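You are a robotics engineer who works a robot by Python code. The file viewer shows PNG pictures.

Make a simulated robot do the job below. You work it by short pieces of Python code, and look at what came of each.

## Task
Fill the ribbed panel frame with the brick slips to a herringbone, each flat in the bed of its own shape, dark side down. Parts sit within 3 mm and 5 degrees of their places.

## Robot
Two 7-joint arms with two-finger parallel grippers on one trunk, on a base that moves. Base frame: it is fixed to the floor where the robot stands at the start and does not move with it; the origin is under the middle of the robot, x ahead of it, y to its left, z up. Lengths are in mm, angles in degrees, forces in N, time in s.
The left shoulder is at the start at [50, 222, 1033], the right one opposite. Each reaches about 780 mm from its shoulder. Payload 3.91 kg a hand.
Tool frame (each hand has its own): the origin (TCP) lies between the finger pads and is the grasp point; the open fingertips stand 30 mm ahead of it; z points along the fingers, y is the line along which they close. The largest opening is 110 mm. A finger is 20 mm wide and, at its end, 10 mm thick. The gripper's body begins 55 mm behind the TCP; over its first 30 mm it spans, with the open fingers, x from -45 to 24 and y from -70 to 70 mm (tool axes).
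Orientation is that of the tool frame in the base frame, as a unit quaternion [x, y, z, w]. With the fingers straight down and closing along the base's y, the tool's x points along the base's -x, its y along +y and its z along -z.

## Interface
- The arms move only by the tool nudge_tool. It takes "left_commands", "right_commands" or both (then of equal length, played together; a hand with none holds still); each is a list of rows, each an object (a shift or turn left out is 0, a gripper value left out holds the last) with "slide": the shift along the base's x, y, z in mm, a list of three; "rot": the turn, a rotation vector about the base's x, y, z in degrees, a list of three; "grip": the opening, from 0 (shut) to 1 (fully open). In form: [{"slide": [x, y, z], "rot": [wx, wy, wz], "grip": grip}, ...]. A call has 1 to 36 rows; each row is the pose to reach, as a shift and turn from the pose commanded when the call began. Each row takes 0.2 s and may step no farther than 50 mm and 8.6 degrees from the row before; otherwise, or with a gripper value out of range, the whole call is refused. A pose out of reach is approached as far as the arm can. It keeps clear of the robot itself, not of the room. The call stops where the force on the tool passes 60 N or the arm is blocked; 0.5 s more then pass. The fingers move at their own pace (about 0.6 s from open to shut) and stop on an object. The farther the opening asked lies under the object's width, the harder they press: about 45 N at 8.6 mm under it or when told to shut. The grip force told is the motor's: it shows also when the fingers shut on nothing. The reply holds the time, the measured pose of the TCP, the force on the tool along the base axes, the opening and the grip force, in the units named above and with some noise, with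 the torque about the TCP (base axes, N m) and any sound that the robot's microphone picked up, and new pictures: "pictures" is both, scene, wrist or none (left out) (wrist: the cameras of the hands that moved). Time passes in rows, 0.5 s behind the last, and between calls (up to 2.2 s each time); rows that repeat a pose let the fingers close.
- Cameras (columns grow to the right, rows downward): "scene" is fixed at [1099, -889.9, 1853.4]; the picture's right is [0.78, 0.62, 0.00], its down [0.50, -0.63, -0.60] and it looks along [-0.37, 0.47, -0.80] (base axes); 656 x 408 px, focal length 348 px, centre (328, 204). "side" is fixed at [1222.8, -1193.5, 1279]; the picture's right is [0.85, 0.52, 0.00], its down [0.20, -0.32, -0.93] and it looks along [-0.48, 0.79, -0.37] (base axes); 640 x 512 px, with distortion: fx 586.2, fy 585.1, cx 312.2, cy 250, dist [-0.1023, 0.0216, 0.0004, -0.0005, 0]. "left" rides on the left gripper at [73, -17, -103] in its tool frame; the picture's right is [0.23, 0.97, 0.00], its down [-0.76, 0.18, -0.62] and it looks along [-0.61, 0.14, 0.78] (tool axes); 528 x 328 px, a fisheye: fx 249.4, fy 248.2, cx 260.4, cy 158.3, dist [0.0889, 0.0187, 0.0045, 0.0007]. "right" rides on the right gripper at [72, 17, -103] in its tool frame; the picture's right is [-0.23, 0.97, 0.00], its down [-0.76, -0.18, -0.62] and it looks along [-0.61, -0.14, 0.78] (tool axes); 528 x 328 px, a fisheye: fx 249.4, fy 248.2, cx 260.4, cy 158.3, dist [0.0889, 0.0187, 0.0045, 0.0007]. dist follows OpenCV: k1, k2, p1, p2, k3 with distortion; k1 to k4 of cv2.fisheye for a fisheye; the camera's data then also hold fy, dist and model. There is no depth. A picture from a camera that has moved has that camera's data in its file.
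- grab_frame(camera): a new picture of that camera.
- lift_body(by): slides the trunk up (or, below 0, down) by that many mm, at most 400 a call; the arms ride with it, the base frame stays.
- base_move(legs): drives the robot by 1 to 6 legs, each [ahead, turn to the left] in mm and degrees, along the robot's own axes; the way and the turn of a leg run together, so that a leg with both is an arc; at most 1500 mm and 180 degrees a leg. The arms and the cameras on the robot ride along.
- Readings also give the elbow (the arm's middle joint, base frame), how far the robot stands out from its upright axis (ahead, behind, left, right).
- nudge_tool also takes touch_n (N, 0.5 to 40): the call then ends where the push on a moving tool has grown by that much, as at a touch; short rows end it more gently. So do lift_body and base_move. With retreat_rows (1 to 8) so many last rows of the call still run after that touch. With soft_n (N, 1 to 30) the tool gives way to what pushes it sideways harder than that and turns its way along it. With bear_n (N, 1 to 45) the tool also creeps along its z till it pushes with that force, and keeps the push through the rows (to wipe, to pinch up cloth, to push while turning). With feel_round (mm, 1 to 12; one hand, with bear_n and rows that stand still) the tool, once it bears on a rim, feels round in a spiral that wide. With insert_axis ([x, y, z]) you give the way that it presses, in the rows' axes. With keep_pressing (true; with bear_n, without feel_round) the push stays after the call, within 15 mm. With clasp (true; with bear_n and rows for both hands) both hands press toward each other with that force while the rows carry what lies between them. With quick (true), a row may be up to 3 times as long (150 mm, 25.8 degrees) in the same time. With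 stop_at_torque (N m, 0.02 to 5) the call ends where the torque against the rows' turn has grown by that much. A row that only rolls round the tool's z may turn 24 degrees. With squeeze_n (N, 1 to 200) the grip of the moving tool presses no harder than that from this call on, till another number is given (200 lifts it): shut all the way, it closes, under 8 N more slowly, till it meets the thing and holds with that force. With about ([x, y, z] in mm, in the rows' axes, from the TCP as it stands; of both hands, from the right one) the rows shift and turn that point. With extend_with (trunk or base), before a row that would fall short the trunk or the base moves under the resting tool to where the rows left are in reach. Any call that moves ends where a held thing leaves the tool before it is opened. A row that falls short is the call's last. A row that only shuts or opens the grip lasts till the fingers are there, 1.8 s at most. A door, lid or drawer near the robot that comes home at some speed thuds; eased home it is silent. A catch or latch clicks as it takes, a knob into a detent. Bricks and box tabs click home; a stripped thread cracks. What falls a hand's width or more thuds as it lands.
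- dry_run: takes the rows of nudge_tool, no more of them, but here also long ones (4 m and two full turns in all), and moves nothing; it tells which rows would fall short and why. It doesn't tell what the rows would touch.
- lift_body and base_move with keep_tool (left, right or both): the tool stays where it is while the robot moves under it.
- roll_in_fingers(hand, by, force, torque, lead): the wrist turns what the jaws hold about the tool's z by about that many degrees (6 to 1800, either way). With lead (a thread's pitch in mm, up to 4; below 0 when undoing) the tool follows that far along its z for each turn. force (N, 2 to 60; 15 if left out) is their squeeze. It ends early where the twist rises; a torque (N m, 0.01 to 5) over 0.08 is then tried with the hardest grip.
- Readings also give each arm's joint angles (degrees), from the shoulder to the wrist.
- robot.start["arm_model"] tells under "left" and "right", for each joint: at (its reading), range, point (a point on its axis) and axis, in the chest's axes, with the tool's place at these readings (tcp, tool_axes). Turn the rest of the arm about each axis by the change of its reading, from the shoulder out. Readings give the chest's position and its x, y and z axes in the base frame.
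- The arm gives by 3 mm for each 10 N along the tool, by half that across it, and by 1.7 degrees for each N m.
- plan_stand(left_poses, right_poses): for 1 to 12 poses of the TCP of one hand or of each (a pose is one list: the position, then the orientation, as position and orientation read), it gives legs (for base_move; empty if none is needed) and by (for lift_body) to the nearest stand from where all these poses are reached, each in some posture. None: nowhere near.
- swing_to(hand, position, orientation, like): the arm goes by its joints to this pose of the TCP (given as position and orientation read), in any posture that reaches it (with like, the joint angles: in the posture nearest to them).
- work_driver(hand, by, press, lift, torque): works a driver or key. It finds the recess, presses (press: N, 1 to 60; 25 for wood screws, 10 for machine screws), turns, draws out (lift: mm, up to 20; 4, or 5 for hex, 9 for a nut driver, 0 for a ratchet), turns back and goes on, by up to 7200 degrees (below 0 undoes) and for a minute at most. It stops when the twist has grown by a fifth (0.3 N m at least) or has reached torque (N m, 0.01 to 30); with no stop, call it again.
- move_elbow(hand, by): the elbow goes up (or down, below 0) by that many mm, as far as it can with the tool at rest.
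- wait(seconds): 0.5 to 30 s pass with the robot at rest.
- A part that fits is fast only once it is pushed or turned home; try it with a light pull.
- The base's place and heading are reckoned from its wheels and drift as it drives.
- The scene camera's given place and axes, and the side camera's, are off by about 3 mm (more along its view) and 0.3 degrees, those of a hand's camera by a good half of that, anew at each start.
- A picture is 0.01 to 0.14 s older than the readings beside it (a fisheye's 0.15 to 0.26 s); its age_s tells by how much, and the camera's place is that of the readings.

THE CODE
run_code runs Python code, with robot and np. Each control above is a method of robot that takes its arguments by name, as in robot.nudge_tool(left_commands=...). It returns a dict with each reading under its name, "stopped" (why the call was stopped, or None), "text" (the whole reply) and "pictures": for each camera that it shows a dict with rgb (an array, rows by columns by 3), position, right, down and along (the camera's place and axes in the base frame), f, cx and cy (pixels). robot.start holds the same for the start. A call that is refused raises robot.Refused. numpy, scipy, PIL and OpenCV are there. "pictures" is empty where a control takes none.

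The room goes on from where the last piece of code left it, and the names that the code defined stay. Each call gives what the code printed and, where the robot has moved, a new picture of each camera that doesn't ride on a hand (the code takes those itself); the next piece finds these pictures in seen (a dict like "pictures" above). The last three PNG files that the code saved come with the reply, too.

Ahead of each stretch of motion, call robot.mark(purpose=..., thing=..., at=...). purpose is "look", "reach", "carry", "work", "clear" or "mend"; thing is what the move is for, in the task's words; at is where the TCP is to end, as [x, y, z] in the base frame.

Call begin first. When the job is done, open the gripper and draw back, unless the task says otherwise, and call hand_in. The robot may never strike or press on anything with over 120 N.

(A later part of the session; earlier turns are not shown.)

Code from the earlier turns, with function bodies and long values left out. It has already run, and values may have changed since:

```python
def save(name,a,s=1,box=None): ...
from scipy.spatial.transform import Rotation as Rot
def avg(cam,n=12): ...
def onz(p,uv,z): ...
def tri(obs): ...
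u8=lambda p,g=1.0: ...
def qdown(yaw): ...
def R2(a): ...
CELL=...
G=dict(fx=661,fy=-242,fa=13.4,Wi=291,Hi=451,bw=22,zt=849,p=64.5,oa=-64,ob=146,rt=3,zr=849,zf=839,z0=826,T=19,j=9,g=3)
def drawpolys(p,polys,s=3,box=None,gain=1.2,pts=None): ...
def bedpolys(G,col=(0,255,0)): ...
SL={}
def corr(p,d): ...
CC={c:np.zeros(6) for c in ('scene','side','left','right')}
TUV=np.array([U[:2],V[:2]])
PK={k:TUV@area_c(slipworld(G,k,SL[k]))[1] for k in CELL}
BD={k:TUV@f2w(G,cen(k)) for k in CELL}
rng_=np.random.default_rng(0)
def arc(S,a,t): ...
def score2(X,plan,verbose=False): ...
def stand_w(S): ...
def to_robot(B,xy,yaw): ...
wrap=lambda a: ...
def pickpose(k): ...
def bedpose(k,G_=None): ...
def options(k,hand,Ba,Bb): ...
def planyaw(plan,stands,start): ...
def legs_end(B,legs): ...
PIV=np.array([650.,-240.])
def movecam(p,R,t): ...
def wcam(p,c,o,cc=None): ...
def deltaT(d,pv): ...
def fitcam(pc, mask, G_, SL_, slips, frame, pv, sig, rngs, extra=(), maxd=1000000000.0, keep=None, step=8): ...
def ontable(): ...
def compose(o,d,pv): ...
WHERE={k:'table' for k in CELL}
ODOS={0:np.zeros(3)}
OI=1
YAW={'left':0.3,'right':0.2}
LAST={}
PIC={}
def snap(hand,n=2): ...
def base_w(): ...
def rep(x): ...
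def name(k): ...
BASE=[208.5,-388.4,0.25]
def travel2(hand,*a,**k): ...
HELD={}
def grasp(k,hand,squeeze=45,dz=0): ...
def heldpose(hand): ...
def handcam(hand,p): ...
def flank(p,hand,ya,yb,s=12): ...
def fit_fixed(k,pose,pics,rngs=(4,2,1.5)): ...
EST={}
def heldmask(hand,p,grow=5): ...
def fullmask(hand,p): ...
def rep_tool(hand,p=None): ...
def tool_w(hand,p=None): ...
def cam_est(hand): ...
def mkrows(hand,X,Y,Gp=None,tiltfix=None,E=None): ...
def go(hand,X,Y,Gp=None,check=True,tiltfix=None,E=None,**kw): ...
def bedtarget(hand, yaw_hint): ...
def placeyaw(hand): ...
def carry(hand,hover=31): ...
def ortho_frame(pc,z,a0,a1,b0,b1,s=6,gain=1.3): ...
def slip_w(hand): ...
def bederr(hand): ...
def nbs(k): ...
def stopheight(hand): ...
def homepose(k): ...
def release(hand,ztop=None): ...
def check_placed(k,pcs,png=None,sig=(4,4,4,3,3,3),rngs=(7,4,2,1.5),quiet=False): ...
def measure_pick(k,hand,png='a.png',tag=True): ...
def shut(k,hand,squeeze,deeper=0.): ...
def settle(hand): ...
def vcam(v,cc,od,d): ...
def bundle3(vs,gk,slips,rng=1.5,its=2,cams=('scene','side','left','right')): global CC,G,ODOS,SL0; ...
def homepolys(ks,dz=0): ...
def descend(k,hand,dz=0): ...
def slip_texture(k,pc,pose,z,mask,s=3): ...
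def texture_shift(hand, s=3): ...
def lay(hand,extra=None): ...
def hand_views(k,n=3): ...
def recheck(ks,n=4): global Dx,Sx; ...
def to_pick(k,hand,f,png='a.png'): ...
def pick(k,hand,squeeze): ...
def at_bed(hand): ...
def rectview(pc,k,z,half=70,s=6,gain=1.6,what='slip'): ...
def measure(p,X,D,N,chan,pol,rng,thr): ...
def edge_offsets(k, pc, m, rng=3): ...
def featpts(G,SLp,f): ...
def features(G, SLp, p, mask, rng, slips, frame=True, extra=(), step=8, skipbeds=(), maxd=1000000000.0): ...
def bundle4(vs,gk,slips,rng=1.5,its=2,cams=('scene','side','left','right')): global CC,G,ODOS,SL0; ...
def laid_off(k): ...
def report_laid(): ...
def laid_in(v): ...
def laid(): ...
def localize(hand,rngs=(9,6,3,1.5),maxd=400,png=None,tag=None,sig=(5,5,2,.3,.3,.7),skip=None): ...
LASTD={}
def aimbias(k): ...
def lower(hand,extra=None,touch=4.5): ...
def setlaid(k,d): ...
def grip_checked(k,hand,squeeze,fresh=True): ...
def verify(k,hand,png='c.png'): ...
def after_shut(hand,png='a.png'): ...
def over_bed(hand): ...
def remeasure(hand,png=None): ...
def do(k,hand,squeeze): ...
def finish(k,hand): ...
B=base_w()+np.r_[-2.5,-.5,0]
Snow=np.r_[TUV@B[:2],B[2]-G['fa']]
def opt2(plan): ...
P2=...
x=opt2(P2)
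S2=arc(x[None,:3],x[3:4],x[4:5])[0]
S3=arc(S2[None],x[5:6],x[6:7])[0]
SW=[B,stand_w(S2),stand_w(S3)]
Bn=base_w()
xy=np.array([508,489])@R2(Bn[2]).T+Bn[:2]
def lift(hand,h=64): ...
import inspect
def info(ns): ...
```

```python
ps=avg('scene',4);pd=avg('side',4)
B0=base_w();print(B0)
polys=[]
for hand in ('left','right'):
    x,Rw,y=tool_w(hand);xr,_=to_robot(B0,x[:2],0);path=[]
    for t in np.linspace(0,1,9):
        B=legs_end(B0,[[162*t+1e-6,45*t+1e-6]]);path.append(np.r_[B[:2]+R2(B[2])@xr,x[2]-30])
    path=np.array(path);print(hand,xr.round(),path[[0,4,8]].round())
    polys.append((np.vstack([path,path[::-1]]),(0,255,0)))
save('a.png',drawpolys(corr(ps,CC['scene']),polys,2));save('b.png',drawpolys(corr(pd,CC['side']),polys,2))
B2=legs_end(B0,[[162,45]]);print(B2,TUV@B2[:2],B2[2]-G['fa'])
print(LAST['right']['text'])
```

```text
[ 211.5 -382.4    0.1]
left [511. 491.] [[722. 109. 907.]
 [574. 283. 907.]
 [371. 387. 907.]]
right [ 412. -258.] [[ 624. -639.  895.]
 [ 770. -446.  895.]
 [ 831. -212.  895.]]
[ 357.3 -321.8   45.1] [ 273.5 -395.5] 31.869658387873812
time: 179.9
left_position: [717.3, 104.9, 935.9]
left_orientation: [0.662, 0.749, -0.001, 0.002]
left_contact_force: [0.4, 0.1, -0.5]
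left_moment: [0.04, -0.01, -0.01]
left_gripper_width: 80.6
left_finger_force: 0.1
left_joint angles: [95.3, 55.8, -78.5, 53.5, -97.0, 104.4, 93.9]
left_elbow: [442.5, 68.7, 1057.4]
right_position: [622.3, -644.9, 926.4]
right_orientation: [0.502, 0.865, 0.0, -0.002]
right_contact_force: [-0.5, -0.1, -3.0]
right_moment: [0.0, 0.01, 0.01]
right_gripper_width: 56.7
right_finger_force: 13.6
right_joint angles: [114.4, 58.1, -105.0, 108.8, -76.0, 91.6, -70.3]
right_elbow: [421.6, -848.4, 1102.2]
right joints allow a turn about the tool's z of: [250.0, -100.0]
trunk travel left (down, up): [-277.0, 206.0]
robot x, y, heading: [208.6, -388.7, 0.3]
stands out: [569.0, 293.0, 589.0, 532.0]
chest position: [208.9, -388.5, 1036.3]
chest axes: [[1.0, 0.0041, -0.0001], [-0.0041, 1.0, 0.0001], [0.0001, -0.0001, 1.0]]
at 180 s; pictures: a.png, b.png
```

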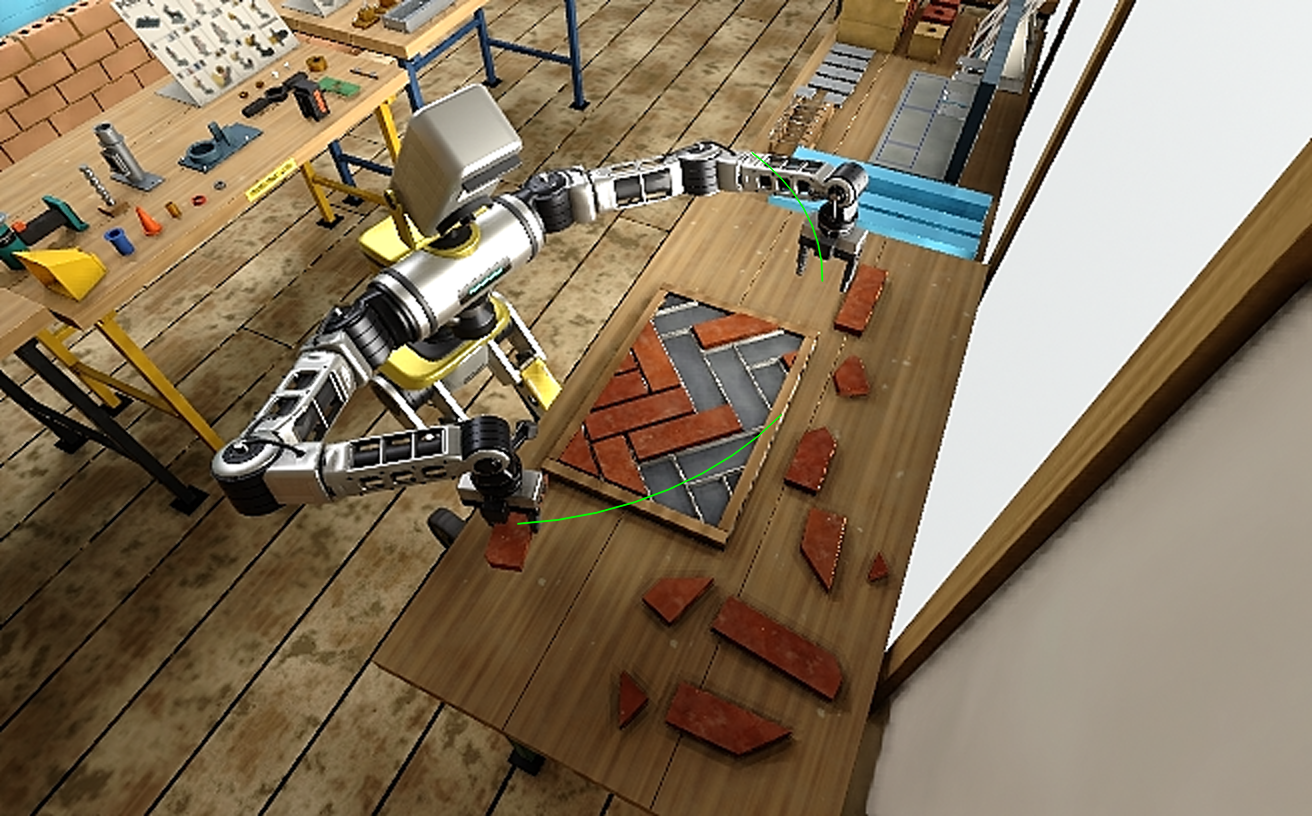

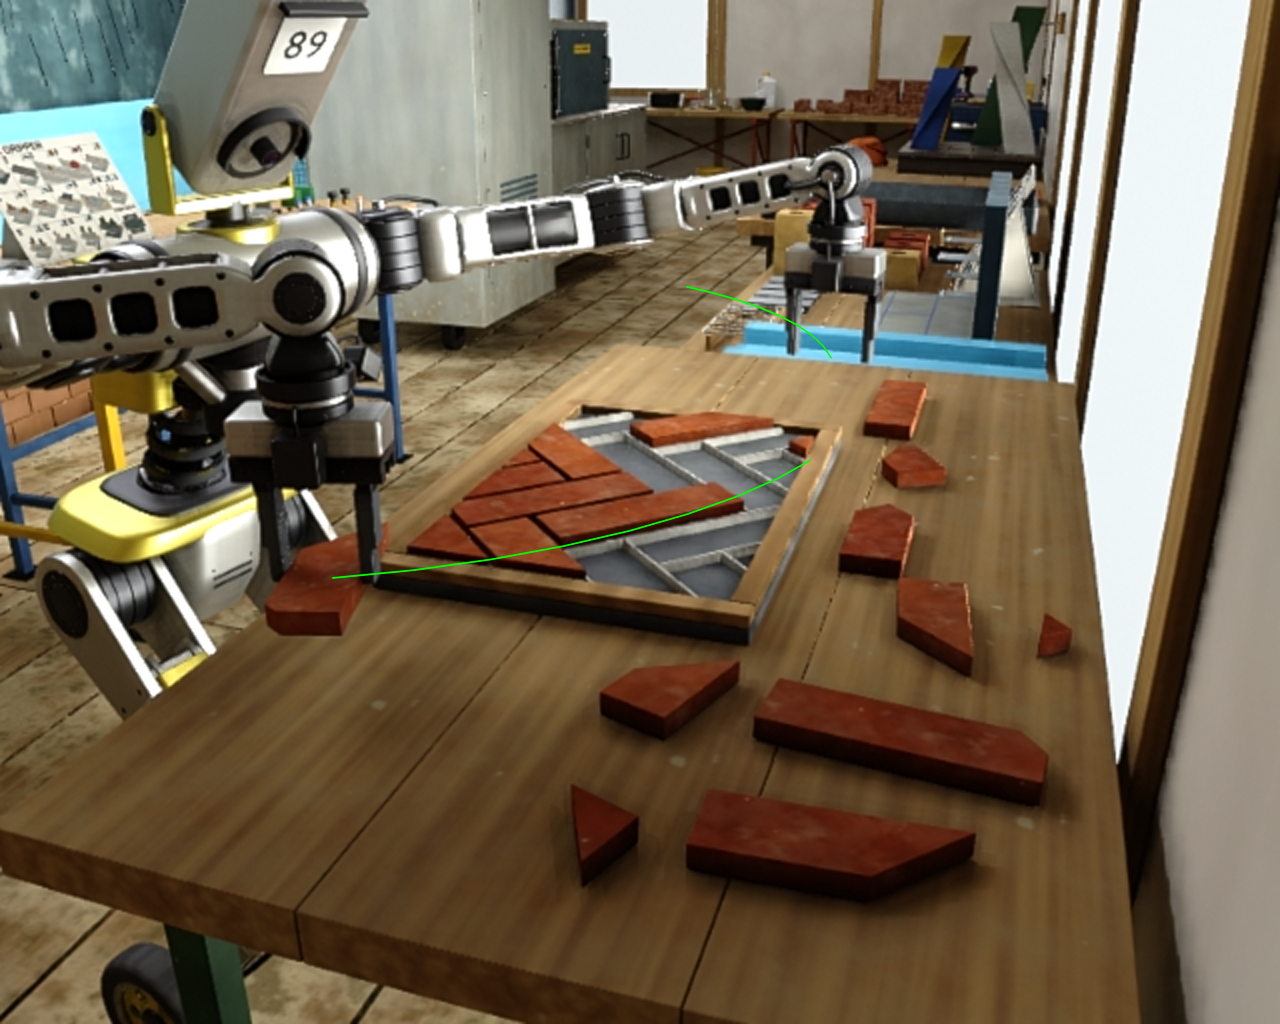

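```python
def drive(legs,hand='right'):
    global BASE,OI
    h0=BASE[2];r=robot.base_move(legs=legs);print(r['text'])
    BASE=list(r['robot x, y, heading'])
    for h in ('left','right'): LAST[h]=r;YAW[h]=YAW[h]+BASE[2]-h0
    ODOS[OI+1]=ODOS[OI].copy();OI+=1
    return r
robot.mark(purpose='carry',thing=name(2),at=rep(np.r_[bedpose(2)[0],886]))
r=drive([[160,45]])
snap('right',4);snap('left',4)
save('a.png',u8(PIC['right'],1.2),2);save('b.png',u8(PIC['left'],1.2),2)
```

```text
time: 186.0
left_position: [520.6, 310.3, 937.1]
left_orientation: [0.457, 0.889, 0.001, 0.001]
left_contact_force: [-0.3, -0.5, -0.1]
left_moment: [0.01, -0.01, -0.03]
left_gripper_width: 80.6
left_finger_force: 0.0
left_joint angles: [95.4, 55.7, -78.5, 53.5, -97.1, 104.3, 94.4]
left_elbow: [290.9, 150.2, 1053.4]
right_position: [790.6, -398.1, 924.6]
right_orientation: [0.277, 0.961, -0.001, -0.002]
right_contact_force: [0.5, -0.6, -2.4]
right_moment: [0.0, 0.0, 0.01]
right_gripper_width: 56.7
right_finger_force: 13.7
right_joint angles: [114.3, 58.1, -104.9, 108.8, -76.0, 91.7, -70.3]
right_elbow: [710.1, -675.6, 1102.3]
trunk travel left (down, up): [-278.0, 205.0]
robot x, y, heading: [303.1, -359.7, 28.3]
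stands out: [570.0, 293.0, 589.0, 532.0]
chest position: [304.0, -364.1, 1035.6]
chest axes: [[0.8803, 0.4745, -0.0002], [-0.4745, 0.8803, 0.0001], [0.0002, 0.0, 1.0]]
stops so far: 1
stopped in leg 1: the robot was blocked (the scanner: something stands in the base's way); the commanded pose is now the measured one
at 186 s; pictures: scene, side, a.png, b.png
```

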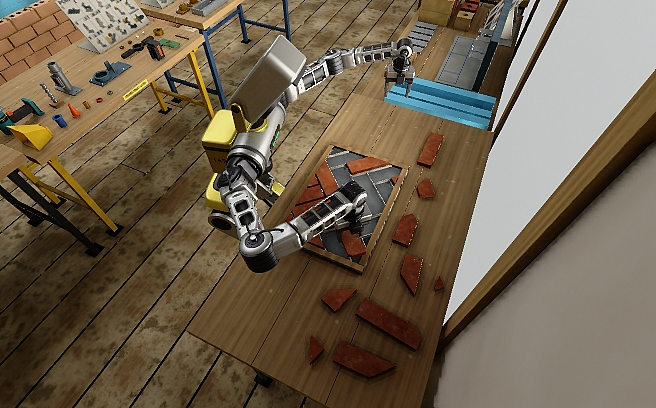

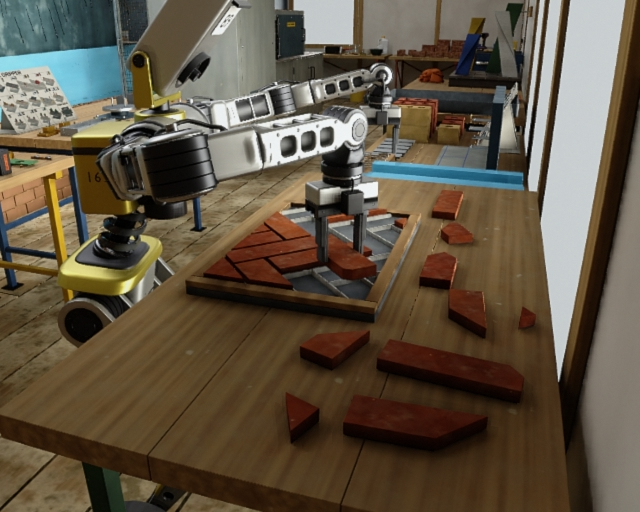

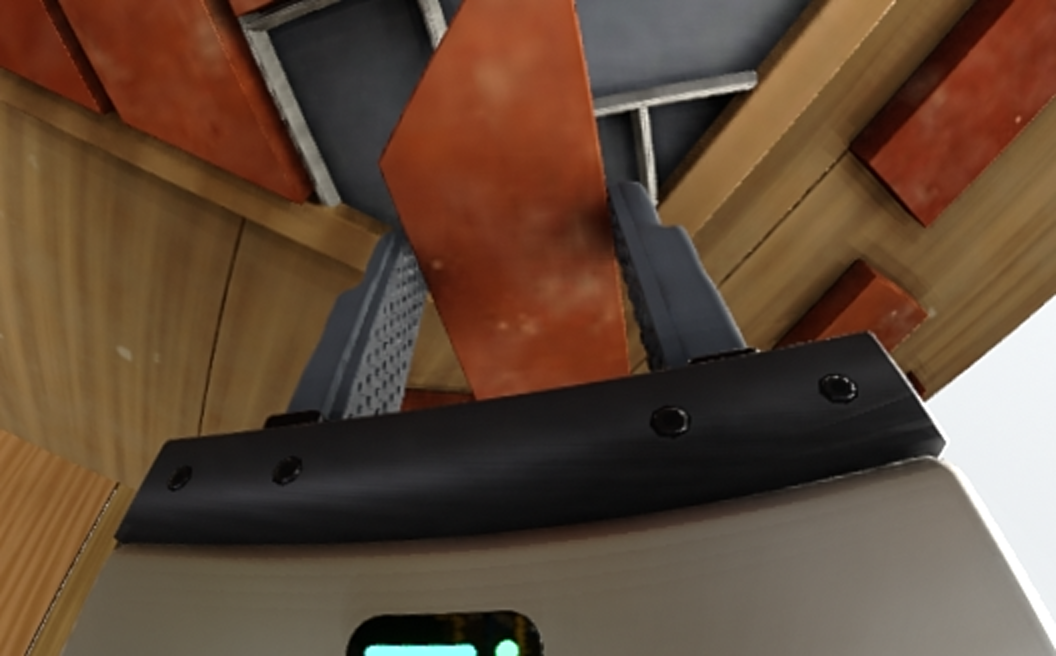

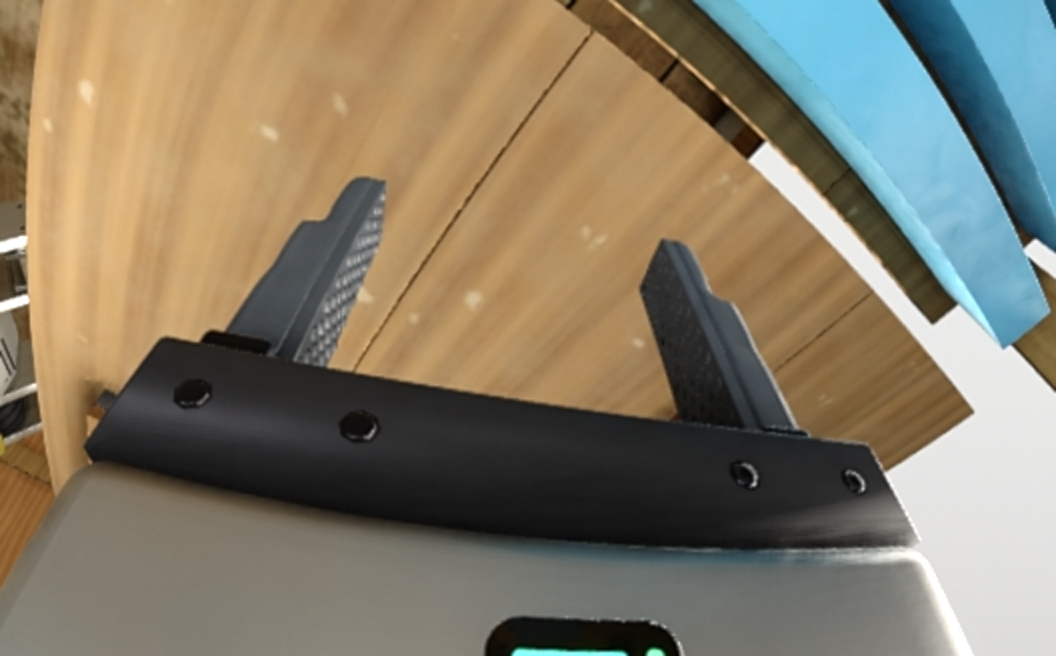

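```python
ps=avg('scene',8);pd=avg('side',8)
save('a.png',u8(ps,1.3),5,box=(170,80,360,290));save('b.png',u8(pd,1.4),4,box=(0,130,260,380))
def fitdrift(hand):
    p=PIC[hand];m=fullmask(hand,p);pc=wcam(p,hand,ODOS[OI]);pv=np.r_[rep_tool(hand)[0][:2],845.]
    sl=[k for k in ontable()]+[-k for k in CELL if WHERE[k]=='bed']
    return fitcam(pc,m,G,SL,sl,True,pv,[20,20,.01,.001,.001,2],(12,8,5,3,1.5)),pv,pc
out,pv,pc=fitdrift('right');print([o if not isinstance(o,list) else len(o) for o in out],pv)
pc2=movecam(pc,deltaT(out[0],pv))
save('c.png',drawpolys(pc2,homepolys([k for k in CELL if WHERE[k]=='bed'])+bedpolys(G),2))
```

```text
[array([-0.8, -2.7, -0. , -0. , -0. , -0.1]), array([0.1, 0.1, 0. , 0. , 0. , 0. ]), 21, np.float64(0.17268139753129932)] [ 791.9 -392.9  845. ]
Traceback (most recent call last):
  File "code76", line 9, in <module>
    pc2=movecam(pc,deltaT(out[0],pv))
TypeError: movecam() missing 1 required positional argument: 't'
at 186 s; pictures: a.png, b.png
```

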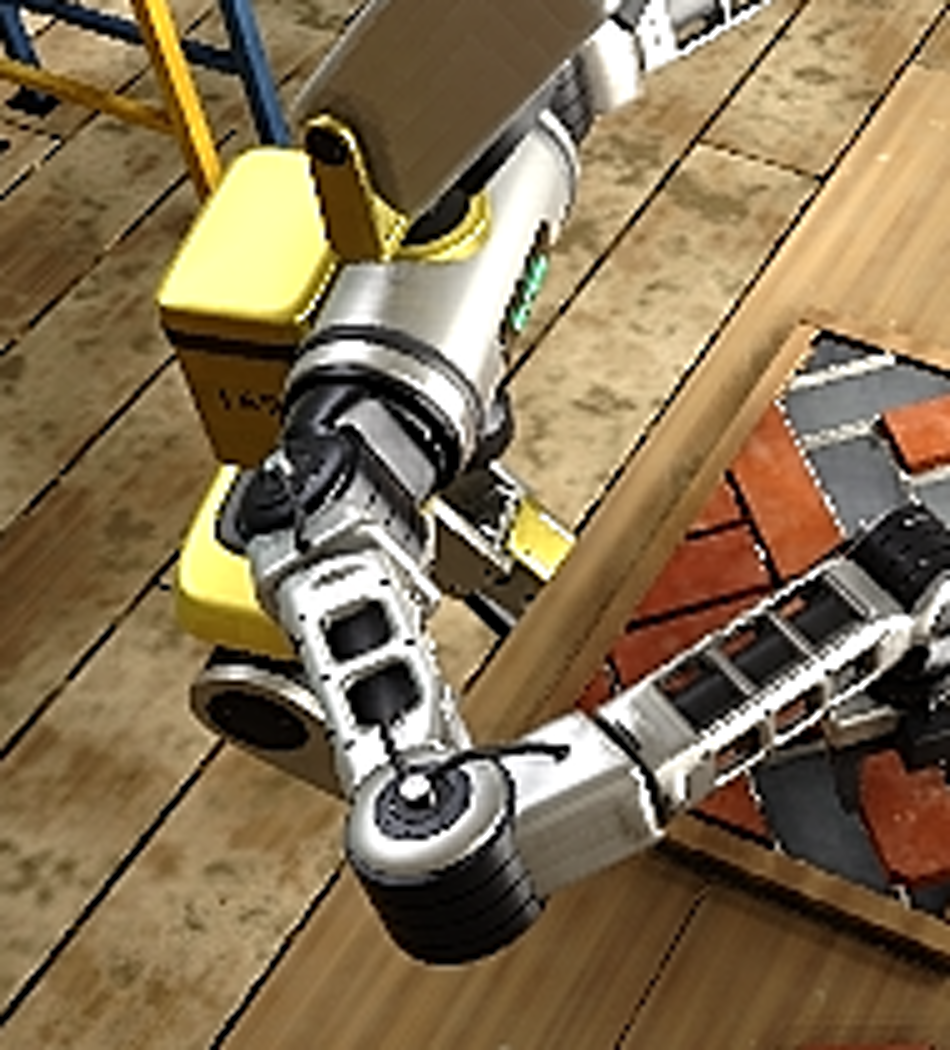

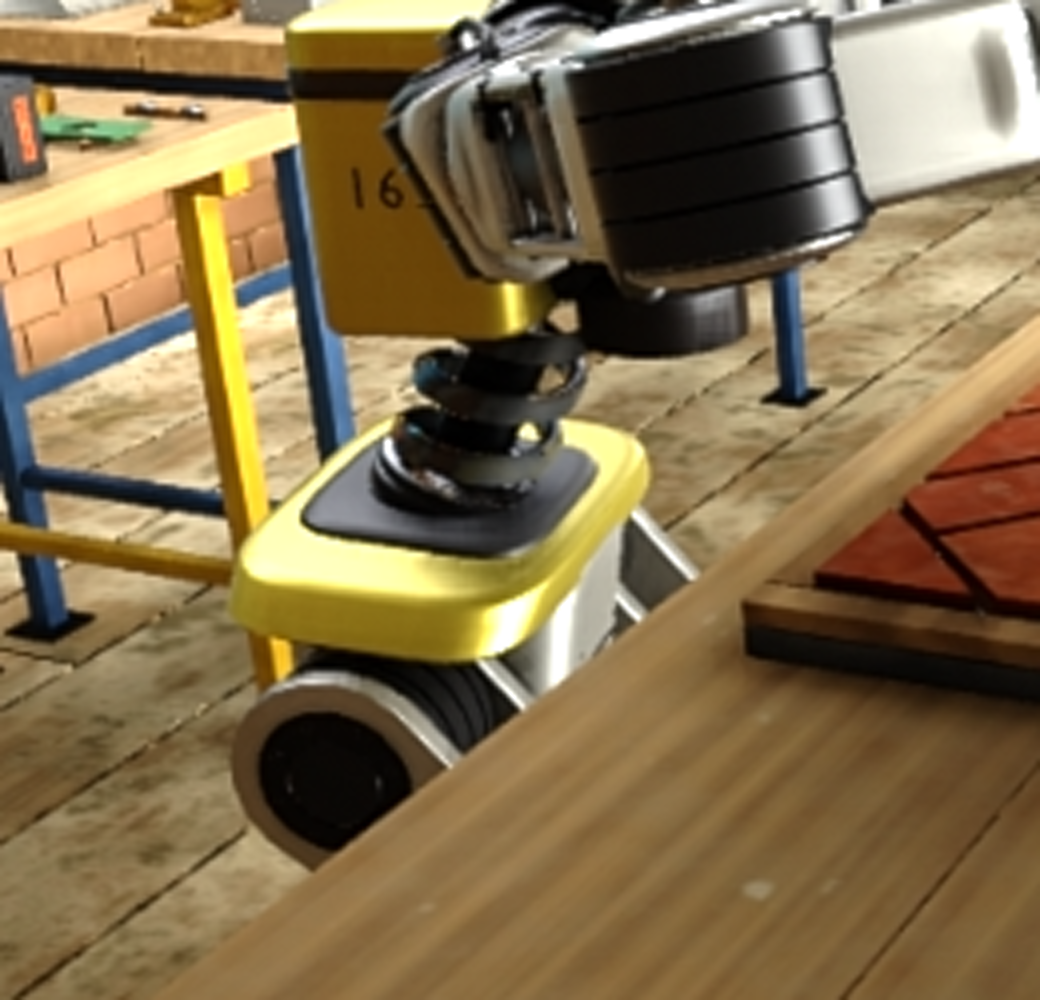

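```python
d=out[0];ODOS[OI]=compose(ODOS[OI],d,pv);print(ODOS)
B=base_w();print('stand',B,TUV@B[:2],B[2]-G['fa'])
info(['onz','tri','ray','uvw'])
Sc=corr(ps,CC['scene']);Dc=corr(pd,CC['side'])
save('a.png',u8(ps,2.2),6,box=(170,310,340,408));save('b.png',u8(pd,2.5),5,box=(20,412,260,512))
s0=robot.start['pictures'];print(s0.keys())
save('c.png',u8(s0['side'],1.6),2)
```

```text
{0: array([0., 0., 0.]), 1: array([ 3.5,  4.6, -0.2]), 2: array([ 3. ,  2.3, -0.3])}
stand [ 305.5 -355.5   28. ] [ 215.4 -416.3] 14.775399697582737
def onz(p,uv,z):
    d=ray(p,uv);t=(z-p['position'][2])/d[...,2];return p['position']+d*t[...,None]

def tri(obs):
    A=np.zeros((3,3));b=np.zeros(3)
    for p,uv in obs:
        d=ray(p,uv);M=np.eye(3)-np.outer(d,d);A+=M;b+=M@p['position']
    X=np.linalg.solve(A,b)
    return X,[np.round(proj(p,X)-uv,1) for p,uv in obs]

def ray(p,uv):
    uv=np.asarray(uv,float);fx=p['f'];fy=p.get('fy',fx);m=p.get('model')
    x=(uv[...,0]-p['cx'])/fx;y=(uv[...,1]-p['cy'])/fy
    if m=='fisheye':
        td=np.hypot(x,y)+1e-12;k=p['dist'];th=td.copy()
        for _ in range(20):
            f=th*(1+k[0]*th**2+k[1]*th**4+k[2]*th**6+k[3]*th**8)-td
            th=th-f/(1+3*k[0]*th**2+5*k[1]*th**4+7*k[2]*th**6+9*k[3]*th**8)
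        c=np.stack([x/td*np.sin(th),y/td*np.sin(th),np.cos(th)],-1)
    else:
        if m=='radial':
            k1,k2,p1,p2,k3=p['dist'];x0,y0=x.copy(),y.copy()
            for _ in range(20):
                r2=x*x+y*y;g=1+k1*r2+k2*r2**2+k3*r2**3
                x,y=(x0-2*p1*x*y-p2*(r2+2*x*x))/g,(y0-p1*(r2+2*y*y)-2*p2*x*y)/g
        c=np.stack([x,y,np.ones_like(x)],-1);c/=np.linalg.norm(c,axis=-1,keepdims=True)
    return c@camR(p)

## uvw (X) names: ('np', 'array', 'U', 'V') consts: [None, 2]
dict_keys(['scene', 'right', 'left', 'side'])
at 186 s; pictures: a.png, b.png, c.png
```

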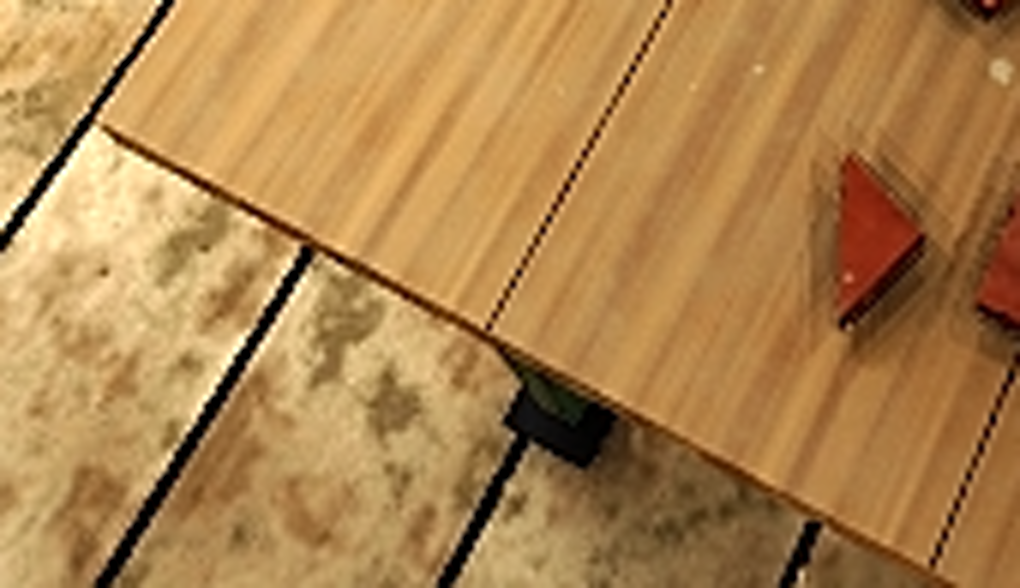

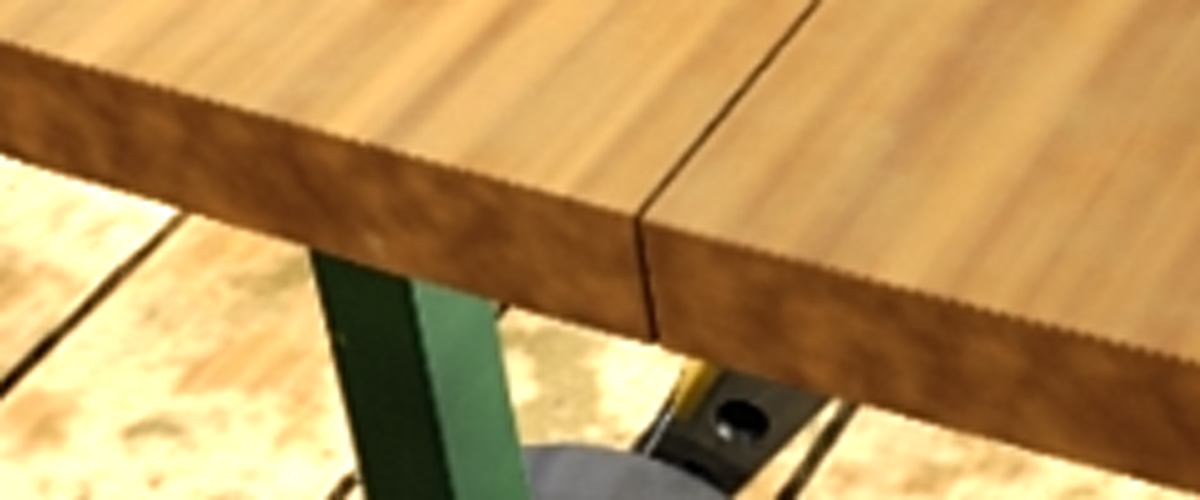

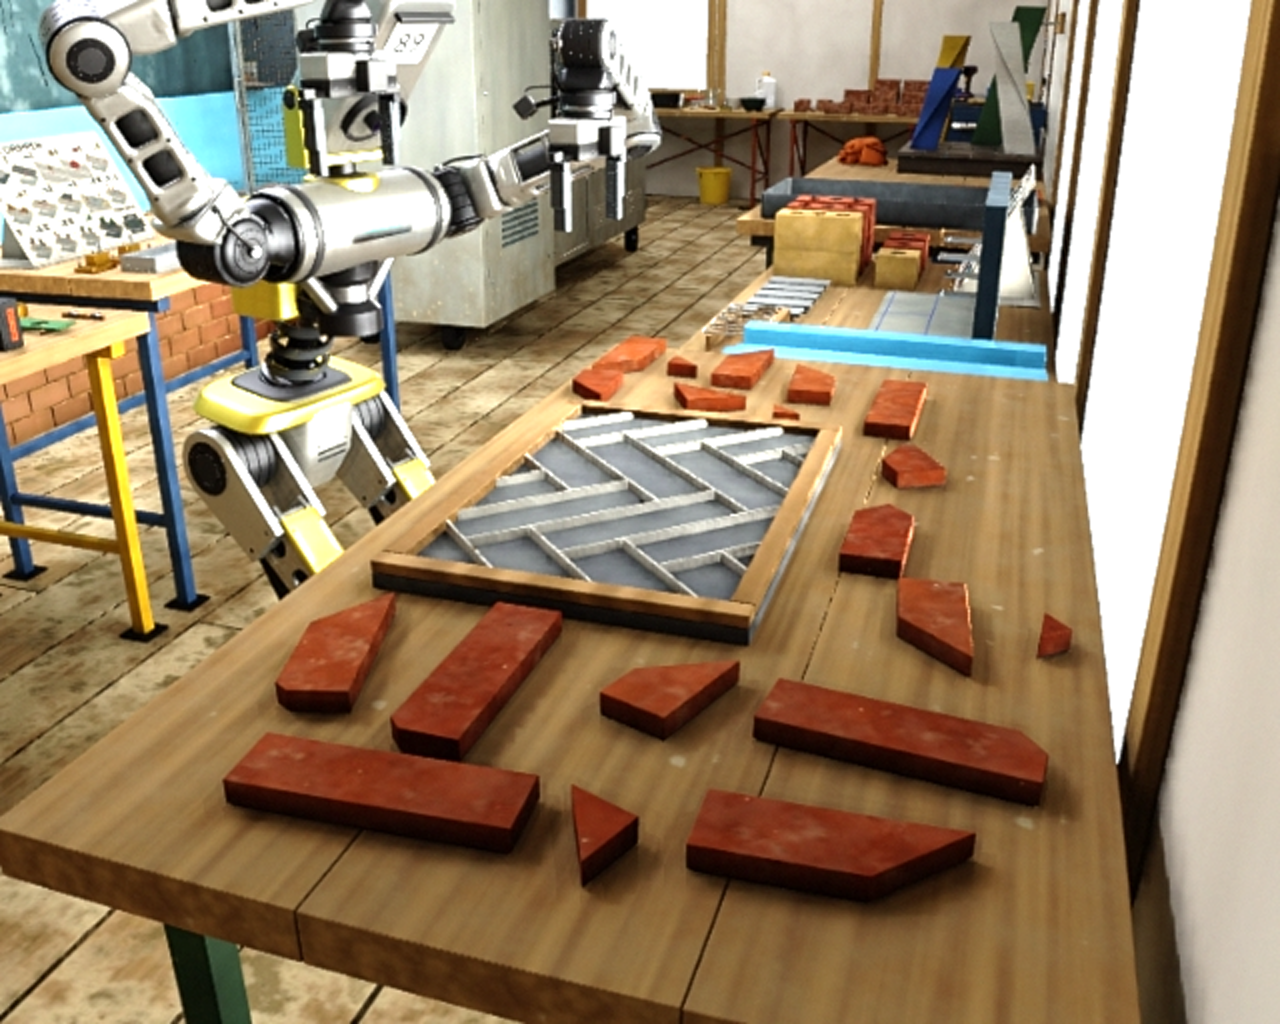

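```python
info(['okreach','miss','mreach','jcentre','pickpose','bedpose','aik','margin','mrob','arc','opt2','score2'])
X=onz(Sc,np.array([170+560/6,310+425/6]),0.);print('leg foot',X,TUV@X[:2])
for k in [2,1,15,14,7,6,4,16,17,8]:
    s=''
    for nm,(xy,a) in (('pick',pickpose(k)),('bed',bedpose(k))):
        xr,yr=to_robot(B,xy,a);s+=' %s uv %s robot %s rR %d rL %d yaw %d |'%(nm,(TUV@xy).round(),xr.round(),np.hypot(*(xr-[50,-222])),np.hypot(*(xr-[50,222])),wrap(yr))
    print(k,s)
```

```text
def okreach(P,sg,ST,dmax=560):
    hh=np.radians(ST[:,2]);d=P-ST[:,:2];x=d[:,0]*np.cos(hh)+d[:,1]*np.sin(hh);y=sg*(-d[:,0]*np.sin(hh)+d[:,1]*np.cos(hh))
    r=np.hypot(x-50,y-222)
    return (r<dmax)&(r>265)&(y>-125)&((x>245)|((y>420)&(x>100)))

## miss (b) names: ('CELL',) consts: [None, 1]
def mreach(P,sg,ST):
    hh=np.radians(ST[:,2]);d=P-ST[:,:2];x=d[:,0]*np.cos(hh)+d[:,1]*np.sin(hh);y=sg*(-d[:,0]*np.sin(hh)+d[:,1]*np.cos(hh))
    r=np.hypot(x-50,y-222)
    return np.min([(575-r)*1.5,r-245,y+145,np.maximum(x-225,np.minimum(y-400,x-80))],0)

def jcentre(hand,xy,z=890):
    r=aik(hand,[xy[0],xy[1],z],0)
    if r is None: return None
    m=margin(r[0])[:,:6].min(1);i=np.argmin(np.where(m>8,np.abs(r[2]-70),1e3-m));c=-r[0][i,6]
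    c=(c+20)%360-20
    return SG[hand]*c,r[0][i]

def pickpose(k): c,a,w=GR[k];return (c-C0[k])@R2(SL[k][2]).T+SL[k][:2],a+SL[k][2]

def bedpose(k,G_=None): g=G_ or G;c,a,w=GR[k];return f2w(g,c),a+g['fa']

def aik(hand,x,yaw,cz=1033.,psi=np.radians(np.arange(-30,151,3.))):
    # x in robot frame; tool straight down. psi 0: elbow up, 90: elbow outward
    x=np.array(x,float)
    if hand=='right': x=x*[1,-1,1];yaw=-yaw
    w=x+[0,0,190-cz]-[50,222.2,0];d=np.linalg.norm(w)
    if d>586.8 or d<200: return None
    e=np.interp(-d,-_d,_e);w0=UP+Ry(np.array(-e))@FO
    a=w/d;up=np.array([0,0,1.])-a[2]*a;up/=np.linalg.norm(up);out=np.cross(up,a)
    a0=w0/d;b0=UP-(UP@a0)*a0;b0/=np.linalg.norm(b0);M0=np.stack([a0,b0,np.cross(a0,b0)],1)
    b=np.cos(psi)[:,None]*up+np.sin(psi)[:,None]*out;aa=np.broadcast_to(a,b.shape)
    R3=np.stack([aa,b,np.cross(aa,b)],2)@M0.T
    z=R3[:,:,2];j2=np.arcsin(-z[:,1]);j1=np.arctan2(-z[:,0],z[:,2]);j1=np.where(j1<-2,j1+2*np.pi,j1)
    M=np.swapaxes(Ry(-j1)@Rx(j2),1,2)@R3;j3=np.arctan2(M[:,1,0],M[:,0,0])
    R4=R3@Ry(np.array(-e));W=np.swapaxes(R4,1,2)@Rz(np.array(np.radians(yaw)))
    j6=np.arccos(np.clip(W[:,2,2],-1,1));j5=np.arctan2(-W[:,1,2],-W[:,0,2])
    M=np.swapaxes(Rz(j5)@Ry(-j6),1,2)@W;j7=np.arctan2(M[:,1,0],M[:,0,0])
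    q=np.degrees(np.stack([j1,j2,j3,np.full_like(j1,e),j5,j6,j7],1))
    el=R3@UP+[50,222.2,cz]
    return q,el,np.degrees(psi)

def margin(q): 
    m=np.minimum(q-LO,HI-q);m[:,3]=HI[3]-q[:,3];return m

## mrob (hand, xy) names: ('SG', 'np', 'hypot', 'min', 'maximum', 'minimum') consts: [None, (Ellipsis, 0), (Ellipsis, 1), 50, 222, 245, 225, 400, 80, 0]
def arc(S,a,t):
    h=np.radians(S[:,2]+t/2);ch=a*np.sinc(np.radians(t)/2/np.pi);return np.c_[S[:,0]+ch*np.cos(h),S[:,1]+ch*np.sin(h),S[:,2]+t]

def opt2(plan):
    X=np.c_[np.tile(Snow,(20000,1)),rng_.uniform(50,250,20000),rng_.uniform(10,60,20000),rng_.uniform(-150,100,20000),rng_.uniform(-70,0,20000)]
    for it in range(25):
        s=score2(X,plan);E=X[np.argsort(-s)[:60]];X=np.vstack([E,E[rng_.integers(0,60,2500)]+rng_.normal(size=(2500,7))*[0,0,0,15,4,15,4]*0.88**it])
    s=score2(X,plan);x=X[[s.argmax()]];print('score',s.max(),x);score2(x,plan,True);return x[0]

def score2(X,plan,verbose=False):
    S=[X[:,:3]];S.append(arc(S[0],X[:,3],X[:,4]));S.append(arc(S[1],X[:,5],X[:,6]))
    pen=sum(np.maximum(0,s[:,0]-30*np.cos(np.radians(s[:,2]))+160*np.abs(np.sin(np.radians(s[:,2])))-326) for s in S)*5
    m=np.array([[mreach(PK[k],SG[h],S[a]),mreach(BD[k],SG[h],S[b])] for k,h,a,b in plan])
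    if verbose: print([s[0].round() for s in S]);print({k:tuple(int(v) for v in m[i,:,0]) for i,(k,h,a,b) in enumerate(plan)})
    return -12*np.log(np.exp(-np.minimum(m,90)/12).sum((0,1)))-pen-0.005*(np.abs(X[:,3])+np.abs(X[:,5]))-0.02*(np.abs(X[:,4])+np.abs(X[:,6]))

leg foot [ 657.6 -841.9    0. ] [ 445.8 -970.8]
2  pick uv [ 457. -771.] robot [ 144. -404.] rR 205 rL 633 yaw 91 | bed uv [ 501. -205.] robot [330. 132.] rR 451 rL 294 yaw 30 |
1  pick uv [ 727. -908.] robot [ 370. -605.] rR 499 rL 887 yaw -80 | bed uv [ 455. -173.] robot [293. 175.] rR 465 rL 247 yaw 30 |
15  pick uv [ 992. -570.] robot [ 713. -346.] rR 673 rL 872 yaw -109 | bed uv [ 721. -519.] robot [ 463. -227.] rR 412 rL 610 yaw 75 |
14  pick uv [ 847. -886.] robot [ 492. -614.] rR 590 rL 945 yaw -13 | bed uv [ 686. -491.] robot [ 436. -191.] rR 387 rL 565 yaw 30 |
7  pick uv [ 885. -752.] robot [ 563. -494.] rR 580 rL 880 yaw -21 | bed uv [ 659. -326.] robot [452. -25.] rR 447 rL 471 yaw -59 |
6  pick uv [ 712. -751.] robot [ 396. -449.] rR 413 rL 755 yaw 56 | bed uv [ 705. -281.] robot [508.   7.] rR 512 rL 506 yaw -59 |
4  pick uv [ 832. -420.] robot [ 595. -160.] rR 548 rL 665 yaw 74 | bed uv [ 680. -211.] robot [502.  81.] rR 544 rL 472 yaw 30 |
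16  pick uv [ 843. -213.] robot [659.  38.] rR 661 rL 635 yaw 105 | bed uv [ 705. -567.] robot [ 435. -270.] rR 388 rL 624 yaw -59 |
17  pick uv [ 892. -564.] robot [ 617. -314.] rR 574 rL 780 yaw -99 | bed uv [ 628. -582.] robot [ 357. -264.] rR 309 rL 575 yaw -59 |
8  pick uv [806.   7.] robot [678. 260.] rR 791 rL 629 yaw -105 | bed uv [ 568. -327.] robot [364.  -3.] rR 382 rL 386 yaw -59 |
at 186 s; pictures: none, as the robot has not moved
```

```python
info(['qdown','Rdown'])
def pose7(k,flip,z=861.6,bed=False):
    xy,a=(bedpose if bed else pickpose)(k);return list(rep(np.r_[xy,z]))+[float(v) for v in qdown(a+flip-ODOS[OI][2])]
def ps_(left=None,right=None):
    kw={}
    if left: kw['left_poses']=left
    if right: kw['right_poses']=right
    r=robot.plan_stand(**kw);L=r.get('legs');
    if L is not None:
        E=legs_end(base_w(),[[a+1e-9,t+1e-9] for a,t in L]) if len(L) else base_w();print('   ->',L,r.get('by'),'uvh',(TUV@E[:2]).round(),round(E[2]-G['fa']))
    else: print(r['text'])
    return r
for k,f in ((15,180),(15,0),(16,0),(14,180)):
    print(k,f);r=ps_(right=[pose7(k,f),pose7(k,f,921)])
print(r['text'])
print(8);r=ps_(left=[pose7(8,0),pose7(8,0,921)])
```

```text
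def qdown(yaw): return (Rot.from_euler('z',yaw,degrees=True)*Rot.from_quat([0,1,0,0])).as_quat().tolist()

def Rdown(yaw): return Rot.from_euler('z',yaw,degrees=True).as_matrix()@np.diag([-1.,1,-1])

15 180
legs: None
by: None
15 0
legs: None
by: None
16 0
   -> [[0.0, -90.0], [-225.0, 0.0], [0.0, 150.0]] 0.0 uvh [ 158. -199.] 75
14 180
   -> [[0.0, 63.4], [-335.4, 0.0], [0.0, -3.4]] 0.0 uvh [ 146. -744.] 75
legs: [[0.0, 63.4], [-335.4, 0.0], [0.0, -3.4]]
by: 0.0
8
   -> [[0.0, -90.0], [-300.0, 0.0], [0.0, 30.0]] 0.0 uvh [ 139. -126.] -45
at 186 s; pictures: scene, side
```

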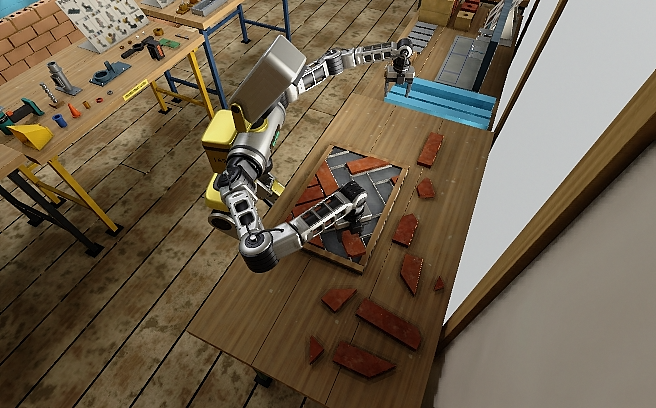

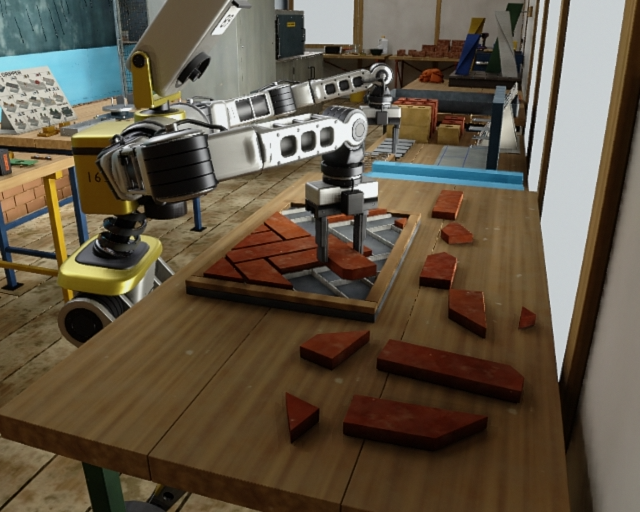

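```python
import time
def p7(u,v,z,yaw_t):
    xy=TUV.T@np.array([u,v],float);return list(rep(np.r_[xy,z]))+[float(q) for q in qdown(yaw_t+G['fa'])]
t0=time.time()
for u in (880,900,920,940,960,980):
    for v in (-570,-400,-200):
        print('R',u,v,end='');ps_(right=[p7(u,v,862,-90)])
print(time.time()-t0)
for u in (700,740,760,780,800,820,840,860):
    print('both',u,end='');ps_(right=[p7(u,-640,862,0)],left=[p7(u,-196,862,0)])
```

```text
R 880 -570   -> [[0.0, 45.0], [-106.1, 0.0], [0.0, 15.0]] -100.0 uvh [ 162. -508.] 75
R 880 -400   -> [[-75.0, 0.0], [0.0, 60.0]] 0.0 uvh [ 143. -435.] 75
R 880 -200   -> [[0.0, -90.0], [-225.0, 0.0], [0.0, 150.0]] 0.0 uvh [ 158. -199.] 75
R 900 -570   -> [[0.0, 45.0], [-106.1, 0.0], [0.0, 15.0]] -100.0 uvh [ 162. -508.] 75
R 900 -400   -> [[-75.0, 0.0], [0.0, 60.0]] 0.0 uvh [ 143. -435.] 75
R 900 -200   -> [[0.0, -90.0], [-225.0, 0.0], [0.0, 150.0]] 0.0 uvh [ 158. -199.] 75
R 920 -570   -> [[0.0, 45.0], [-106.1, 0.0], [0.0, 15.0]] -100.0 uvh [ 162. -508.] 75
R 920 -400   -> [[-75.0, 0.0], [0.0, 60.0]] 0.0 uvh [ 143. -435.] 75
R 920 -200   -> [[0.0, -90.0], [-225.0, 0.0], [0.0, 150.0]] 0.0 uvh [ 158. -199.] 75
R 940 -570legs: None
by: None
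R 940 -400legs: None
by: None
R 940 -200   -> [[0.0, -90.0], [-225.0, 0.0], [0.0, 150.0]] 0.0 uvh [ 158. -199.] 75
R 960 -570legs: None
by: None
R 960 -400legs: None
by: None
R 960 -200legs: None
by: None
R 980 -570legs: None
by: None
R 980 -400legs: None
by: None
R 980 -200legs: None
by: None
11.277139663696289
both 700   -> [[0.0, -15.0]] 0.0 uvh [ 215. -416.] 0
both 740   -> [[0.0, -90.0], [75.0, 0.0], [0.0, 75.0]] 0.0 uvh [ 234. -489.] 0
both 760   -> [[0.0, -90.0], [75.0, 0.0], [0.0, 75.0]] 0.0 uvh [ 234. -489.] 0
both 780   -> [[0.0, -90.0], [75.0, 0.0], [0.0, 75.0]] 0.0 uvh [ 234. -489.] 0
both 800   -> [[0.0, -90.0], [75.0, 0.0], [0.0, 75.0]] 0.0 uvh [ 234. -489.] 0
both 820   -> [[0.0, -90.0], [75.0, 0.0], [0.0, 75.0]] 0.0 uvh [ 234. -489.] 0
both 840legs: None
by: None
both 860legs: None
by: None
at 186 s; pictures: scene, side
```

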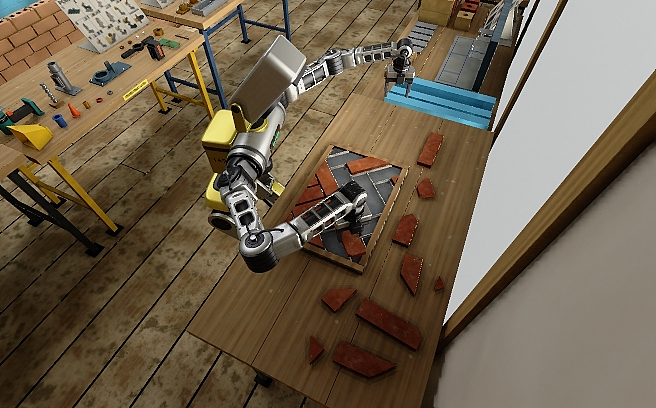

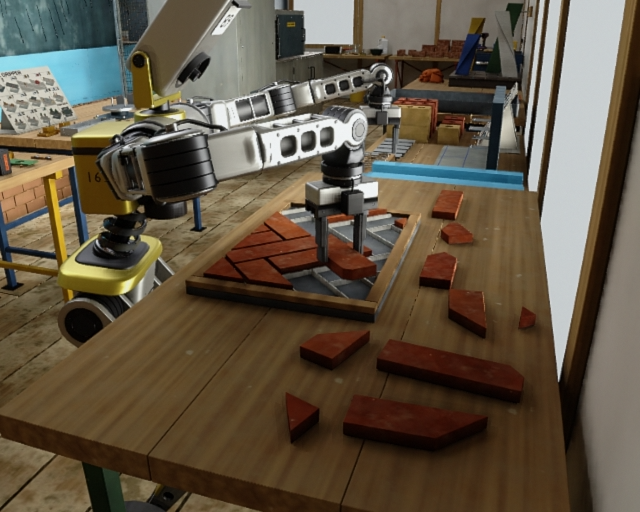

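```python
def inrobot(p,B):
    q=dict(p);R=Rot.from_euler('z',-B[2],degrees=True).as_matrix()
    q['position']=R@(np.asarray(p['position'])-[B[0],B[1],0])
    for k in ('right','down','along'): q[k]=R@np.asarray(p[k])
    return q
D0=inrobot(Dc,[0,0,0]);D1=inrobot(Dc,[211.5,-382.4,0.1]);D2=inrobot(Dc,base_w());S1=inrobot(Sc,[211.5,-382.4,0.1]);S2=inrobot(Sc,base_w());S0=inrobot(Sc,[0,0,0])
print('hip motor',tri([(D0,np.array([207,468])/2),(D1,np.array([62,601])/2),(D2,np.array([335/4,130+780/4])),(S2,np.array([170+255/5,80+715/5]))]))
print('cyl bottom',tri([(D0,np.array([350,333])/2),(D1,np.array([254,428])/2),(D2,np.array([660/4,130+345/4]))]))
print('spring foot',tri([(D0,np.array([296,378])/2),(D1,np.array([186,478])/2),(D2,np.array([468/4,130+480/4]))]))
print('platform FR',tri([(D0,np.array([255,425])/2),(D1,np.array([128,552])/2),(D2,np.array([490/4,130+630/4]))]))
print('platform FL',tri([(D0,np.array([380,380])/2),(D1,np.array([296,478])/2),(D2,np.array([640/4,130+460/4]))]))
save('a.png',u8(s0['scene'],1.3),5,box=(170,40,370,220));save('b.png',u8(s0['side'],1.4),4,box=(60,110,260,330))
```

```text
hip motor (array([-114.5, -168.9,  691.9]), [array([-0.3, -0.9]), array([1.2, 1. ]), array([-0.3, -0.3]), array([-0.1,  0.3])])
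cyl bottom (array([ 21.4,  13.6, 867.6]), [array([ 1. , -0.1]), array([-1.1,  0.3]), array([-0.2, -0.1])])
spring foot (array([-94.6,   3.6, 787.3]), [array([ 0. , -0.8]), array([0.1, 0.6]), array([-0.1,  0.5])])
platform FR (array([ -35.8, -132.2,  759.6]), [array([ 1.2, -0.5]), array([-1.1, -0.1]), array([-0.3,  1. ])])
platform FL (array([-32.4, 119.3, 760.2]), [array([-0.4,  0.4]), array([0.4, 1. ]), array([-0.1, -1.5])])
at 186 s; pictures: a.png, b.png
```

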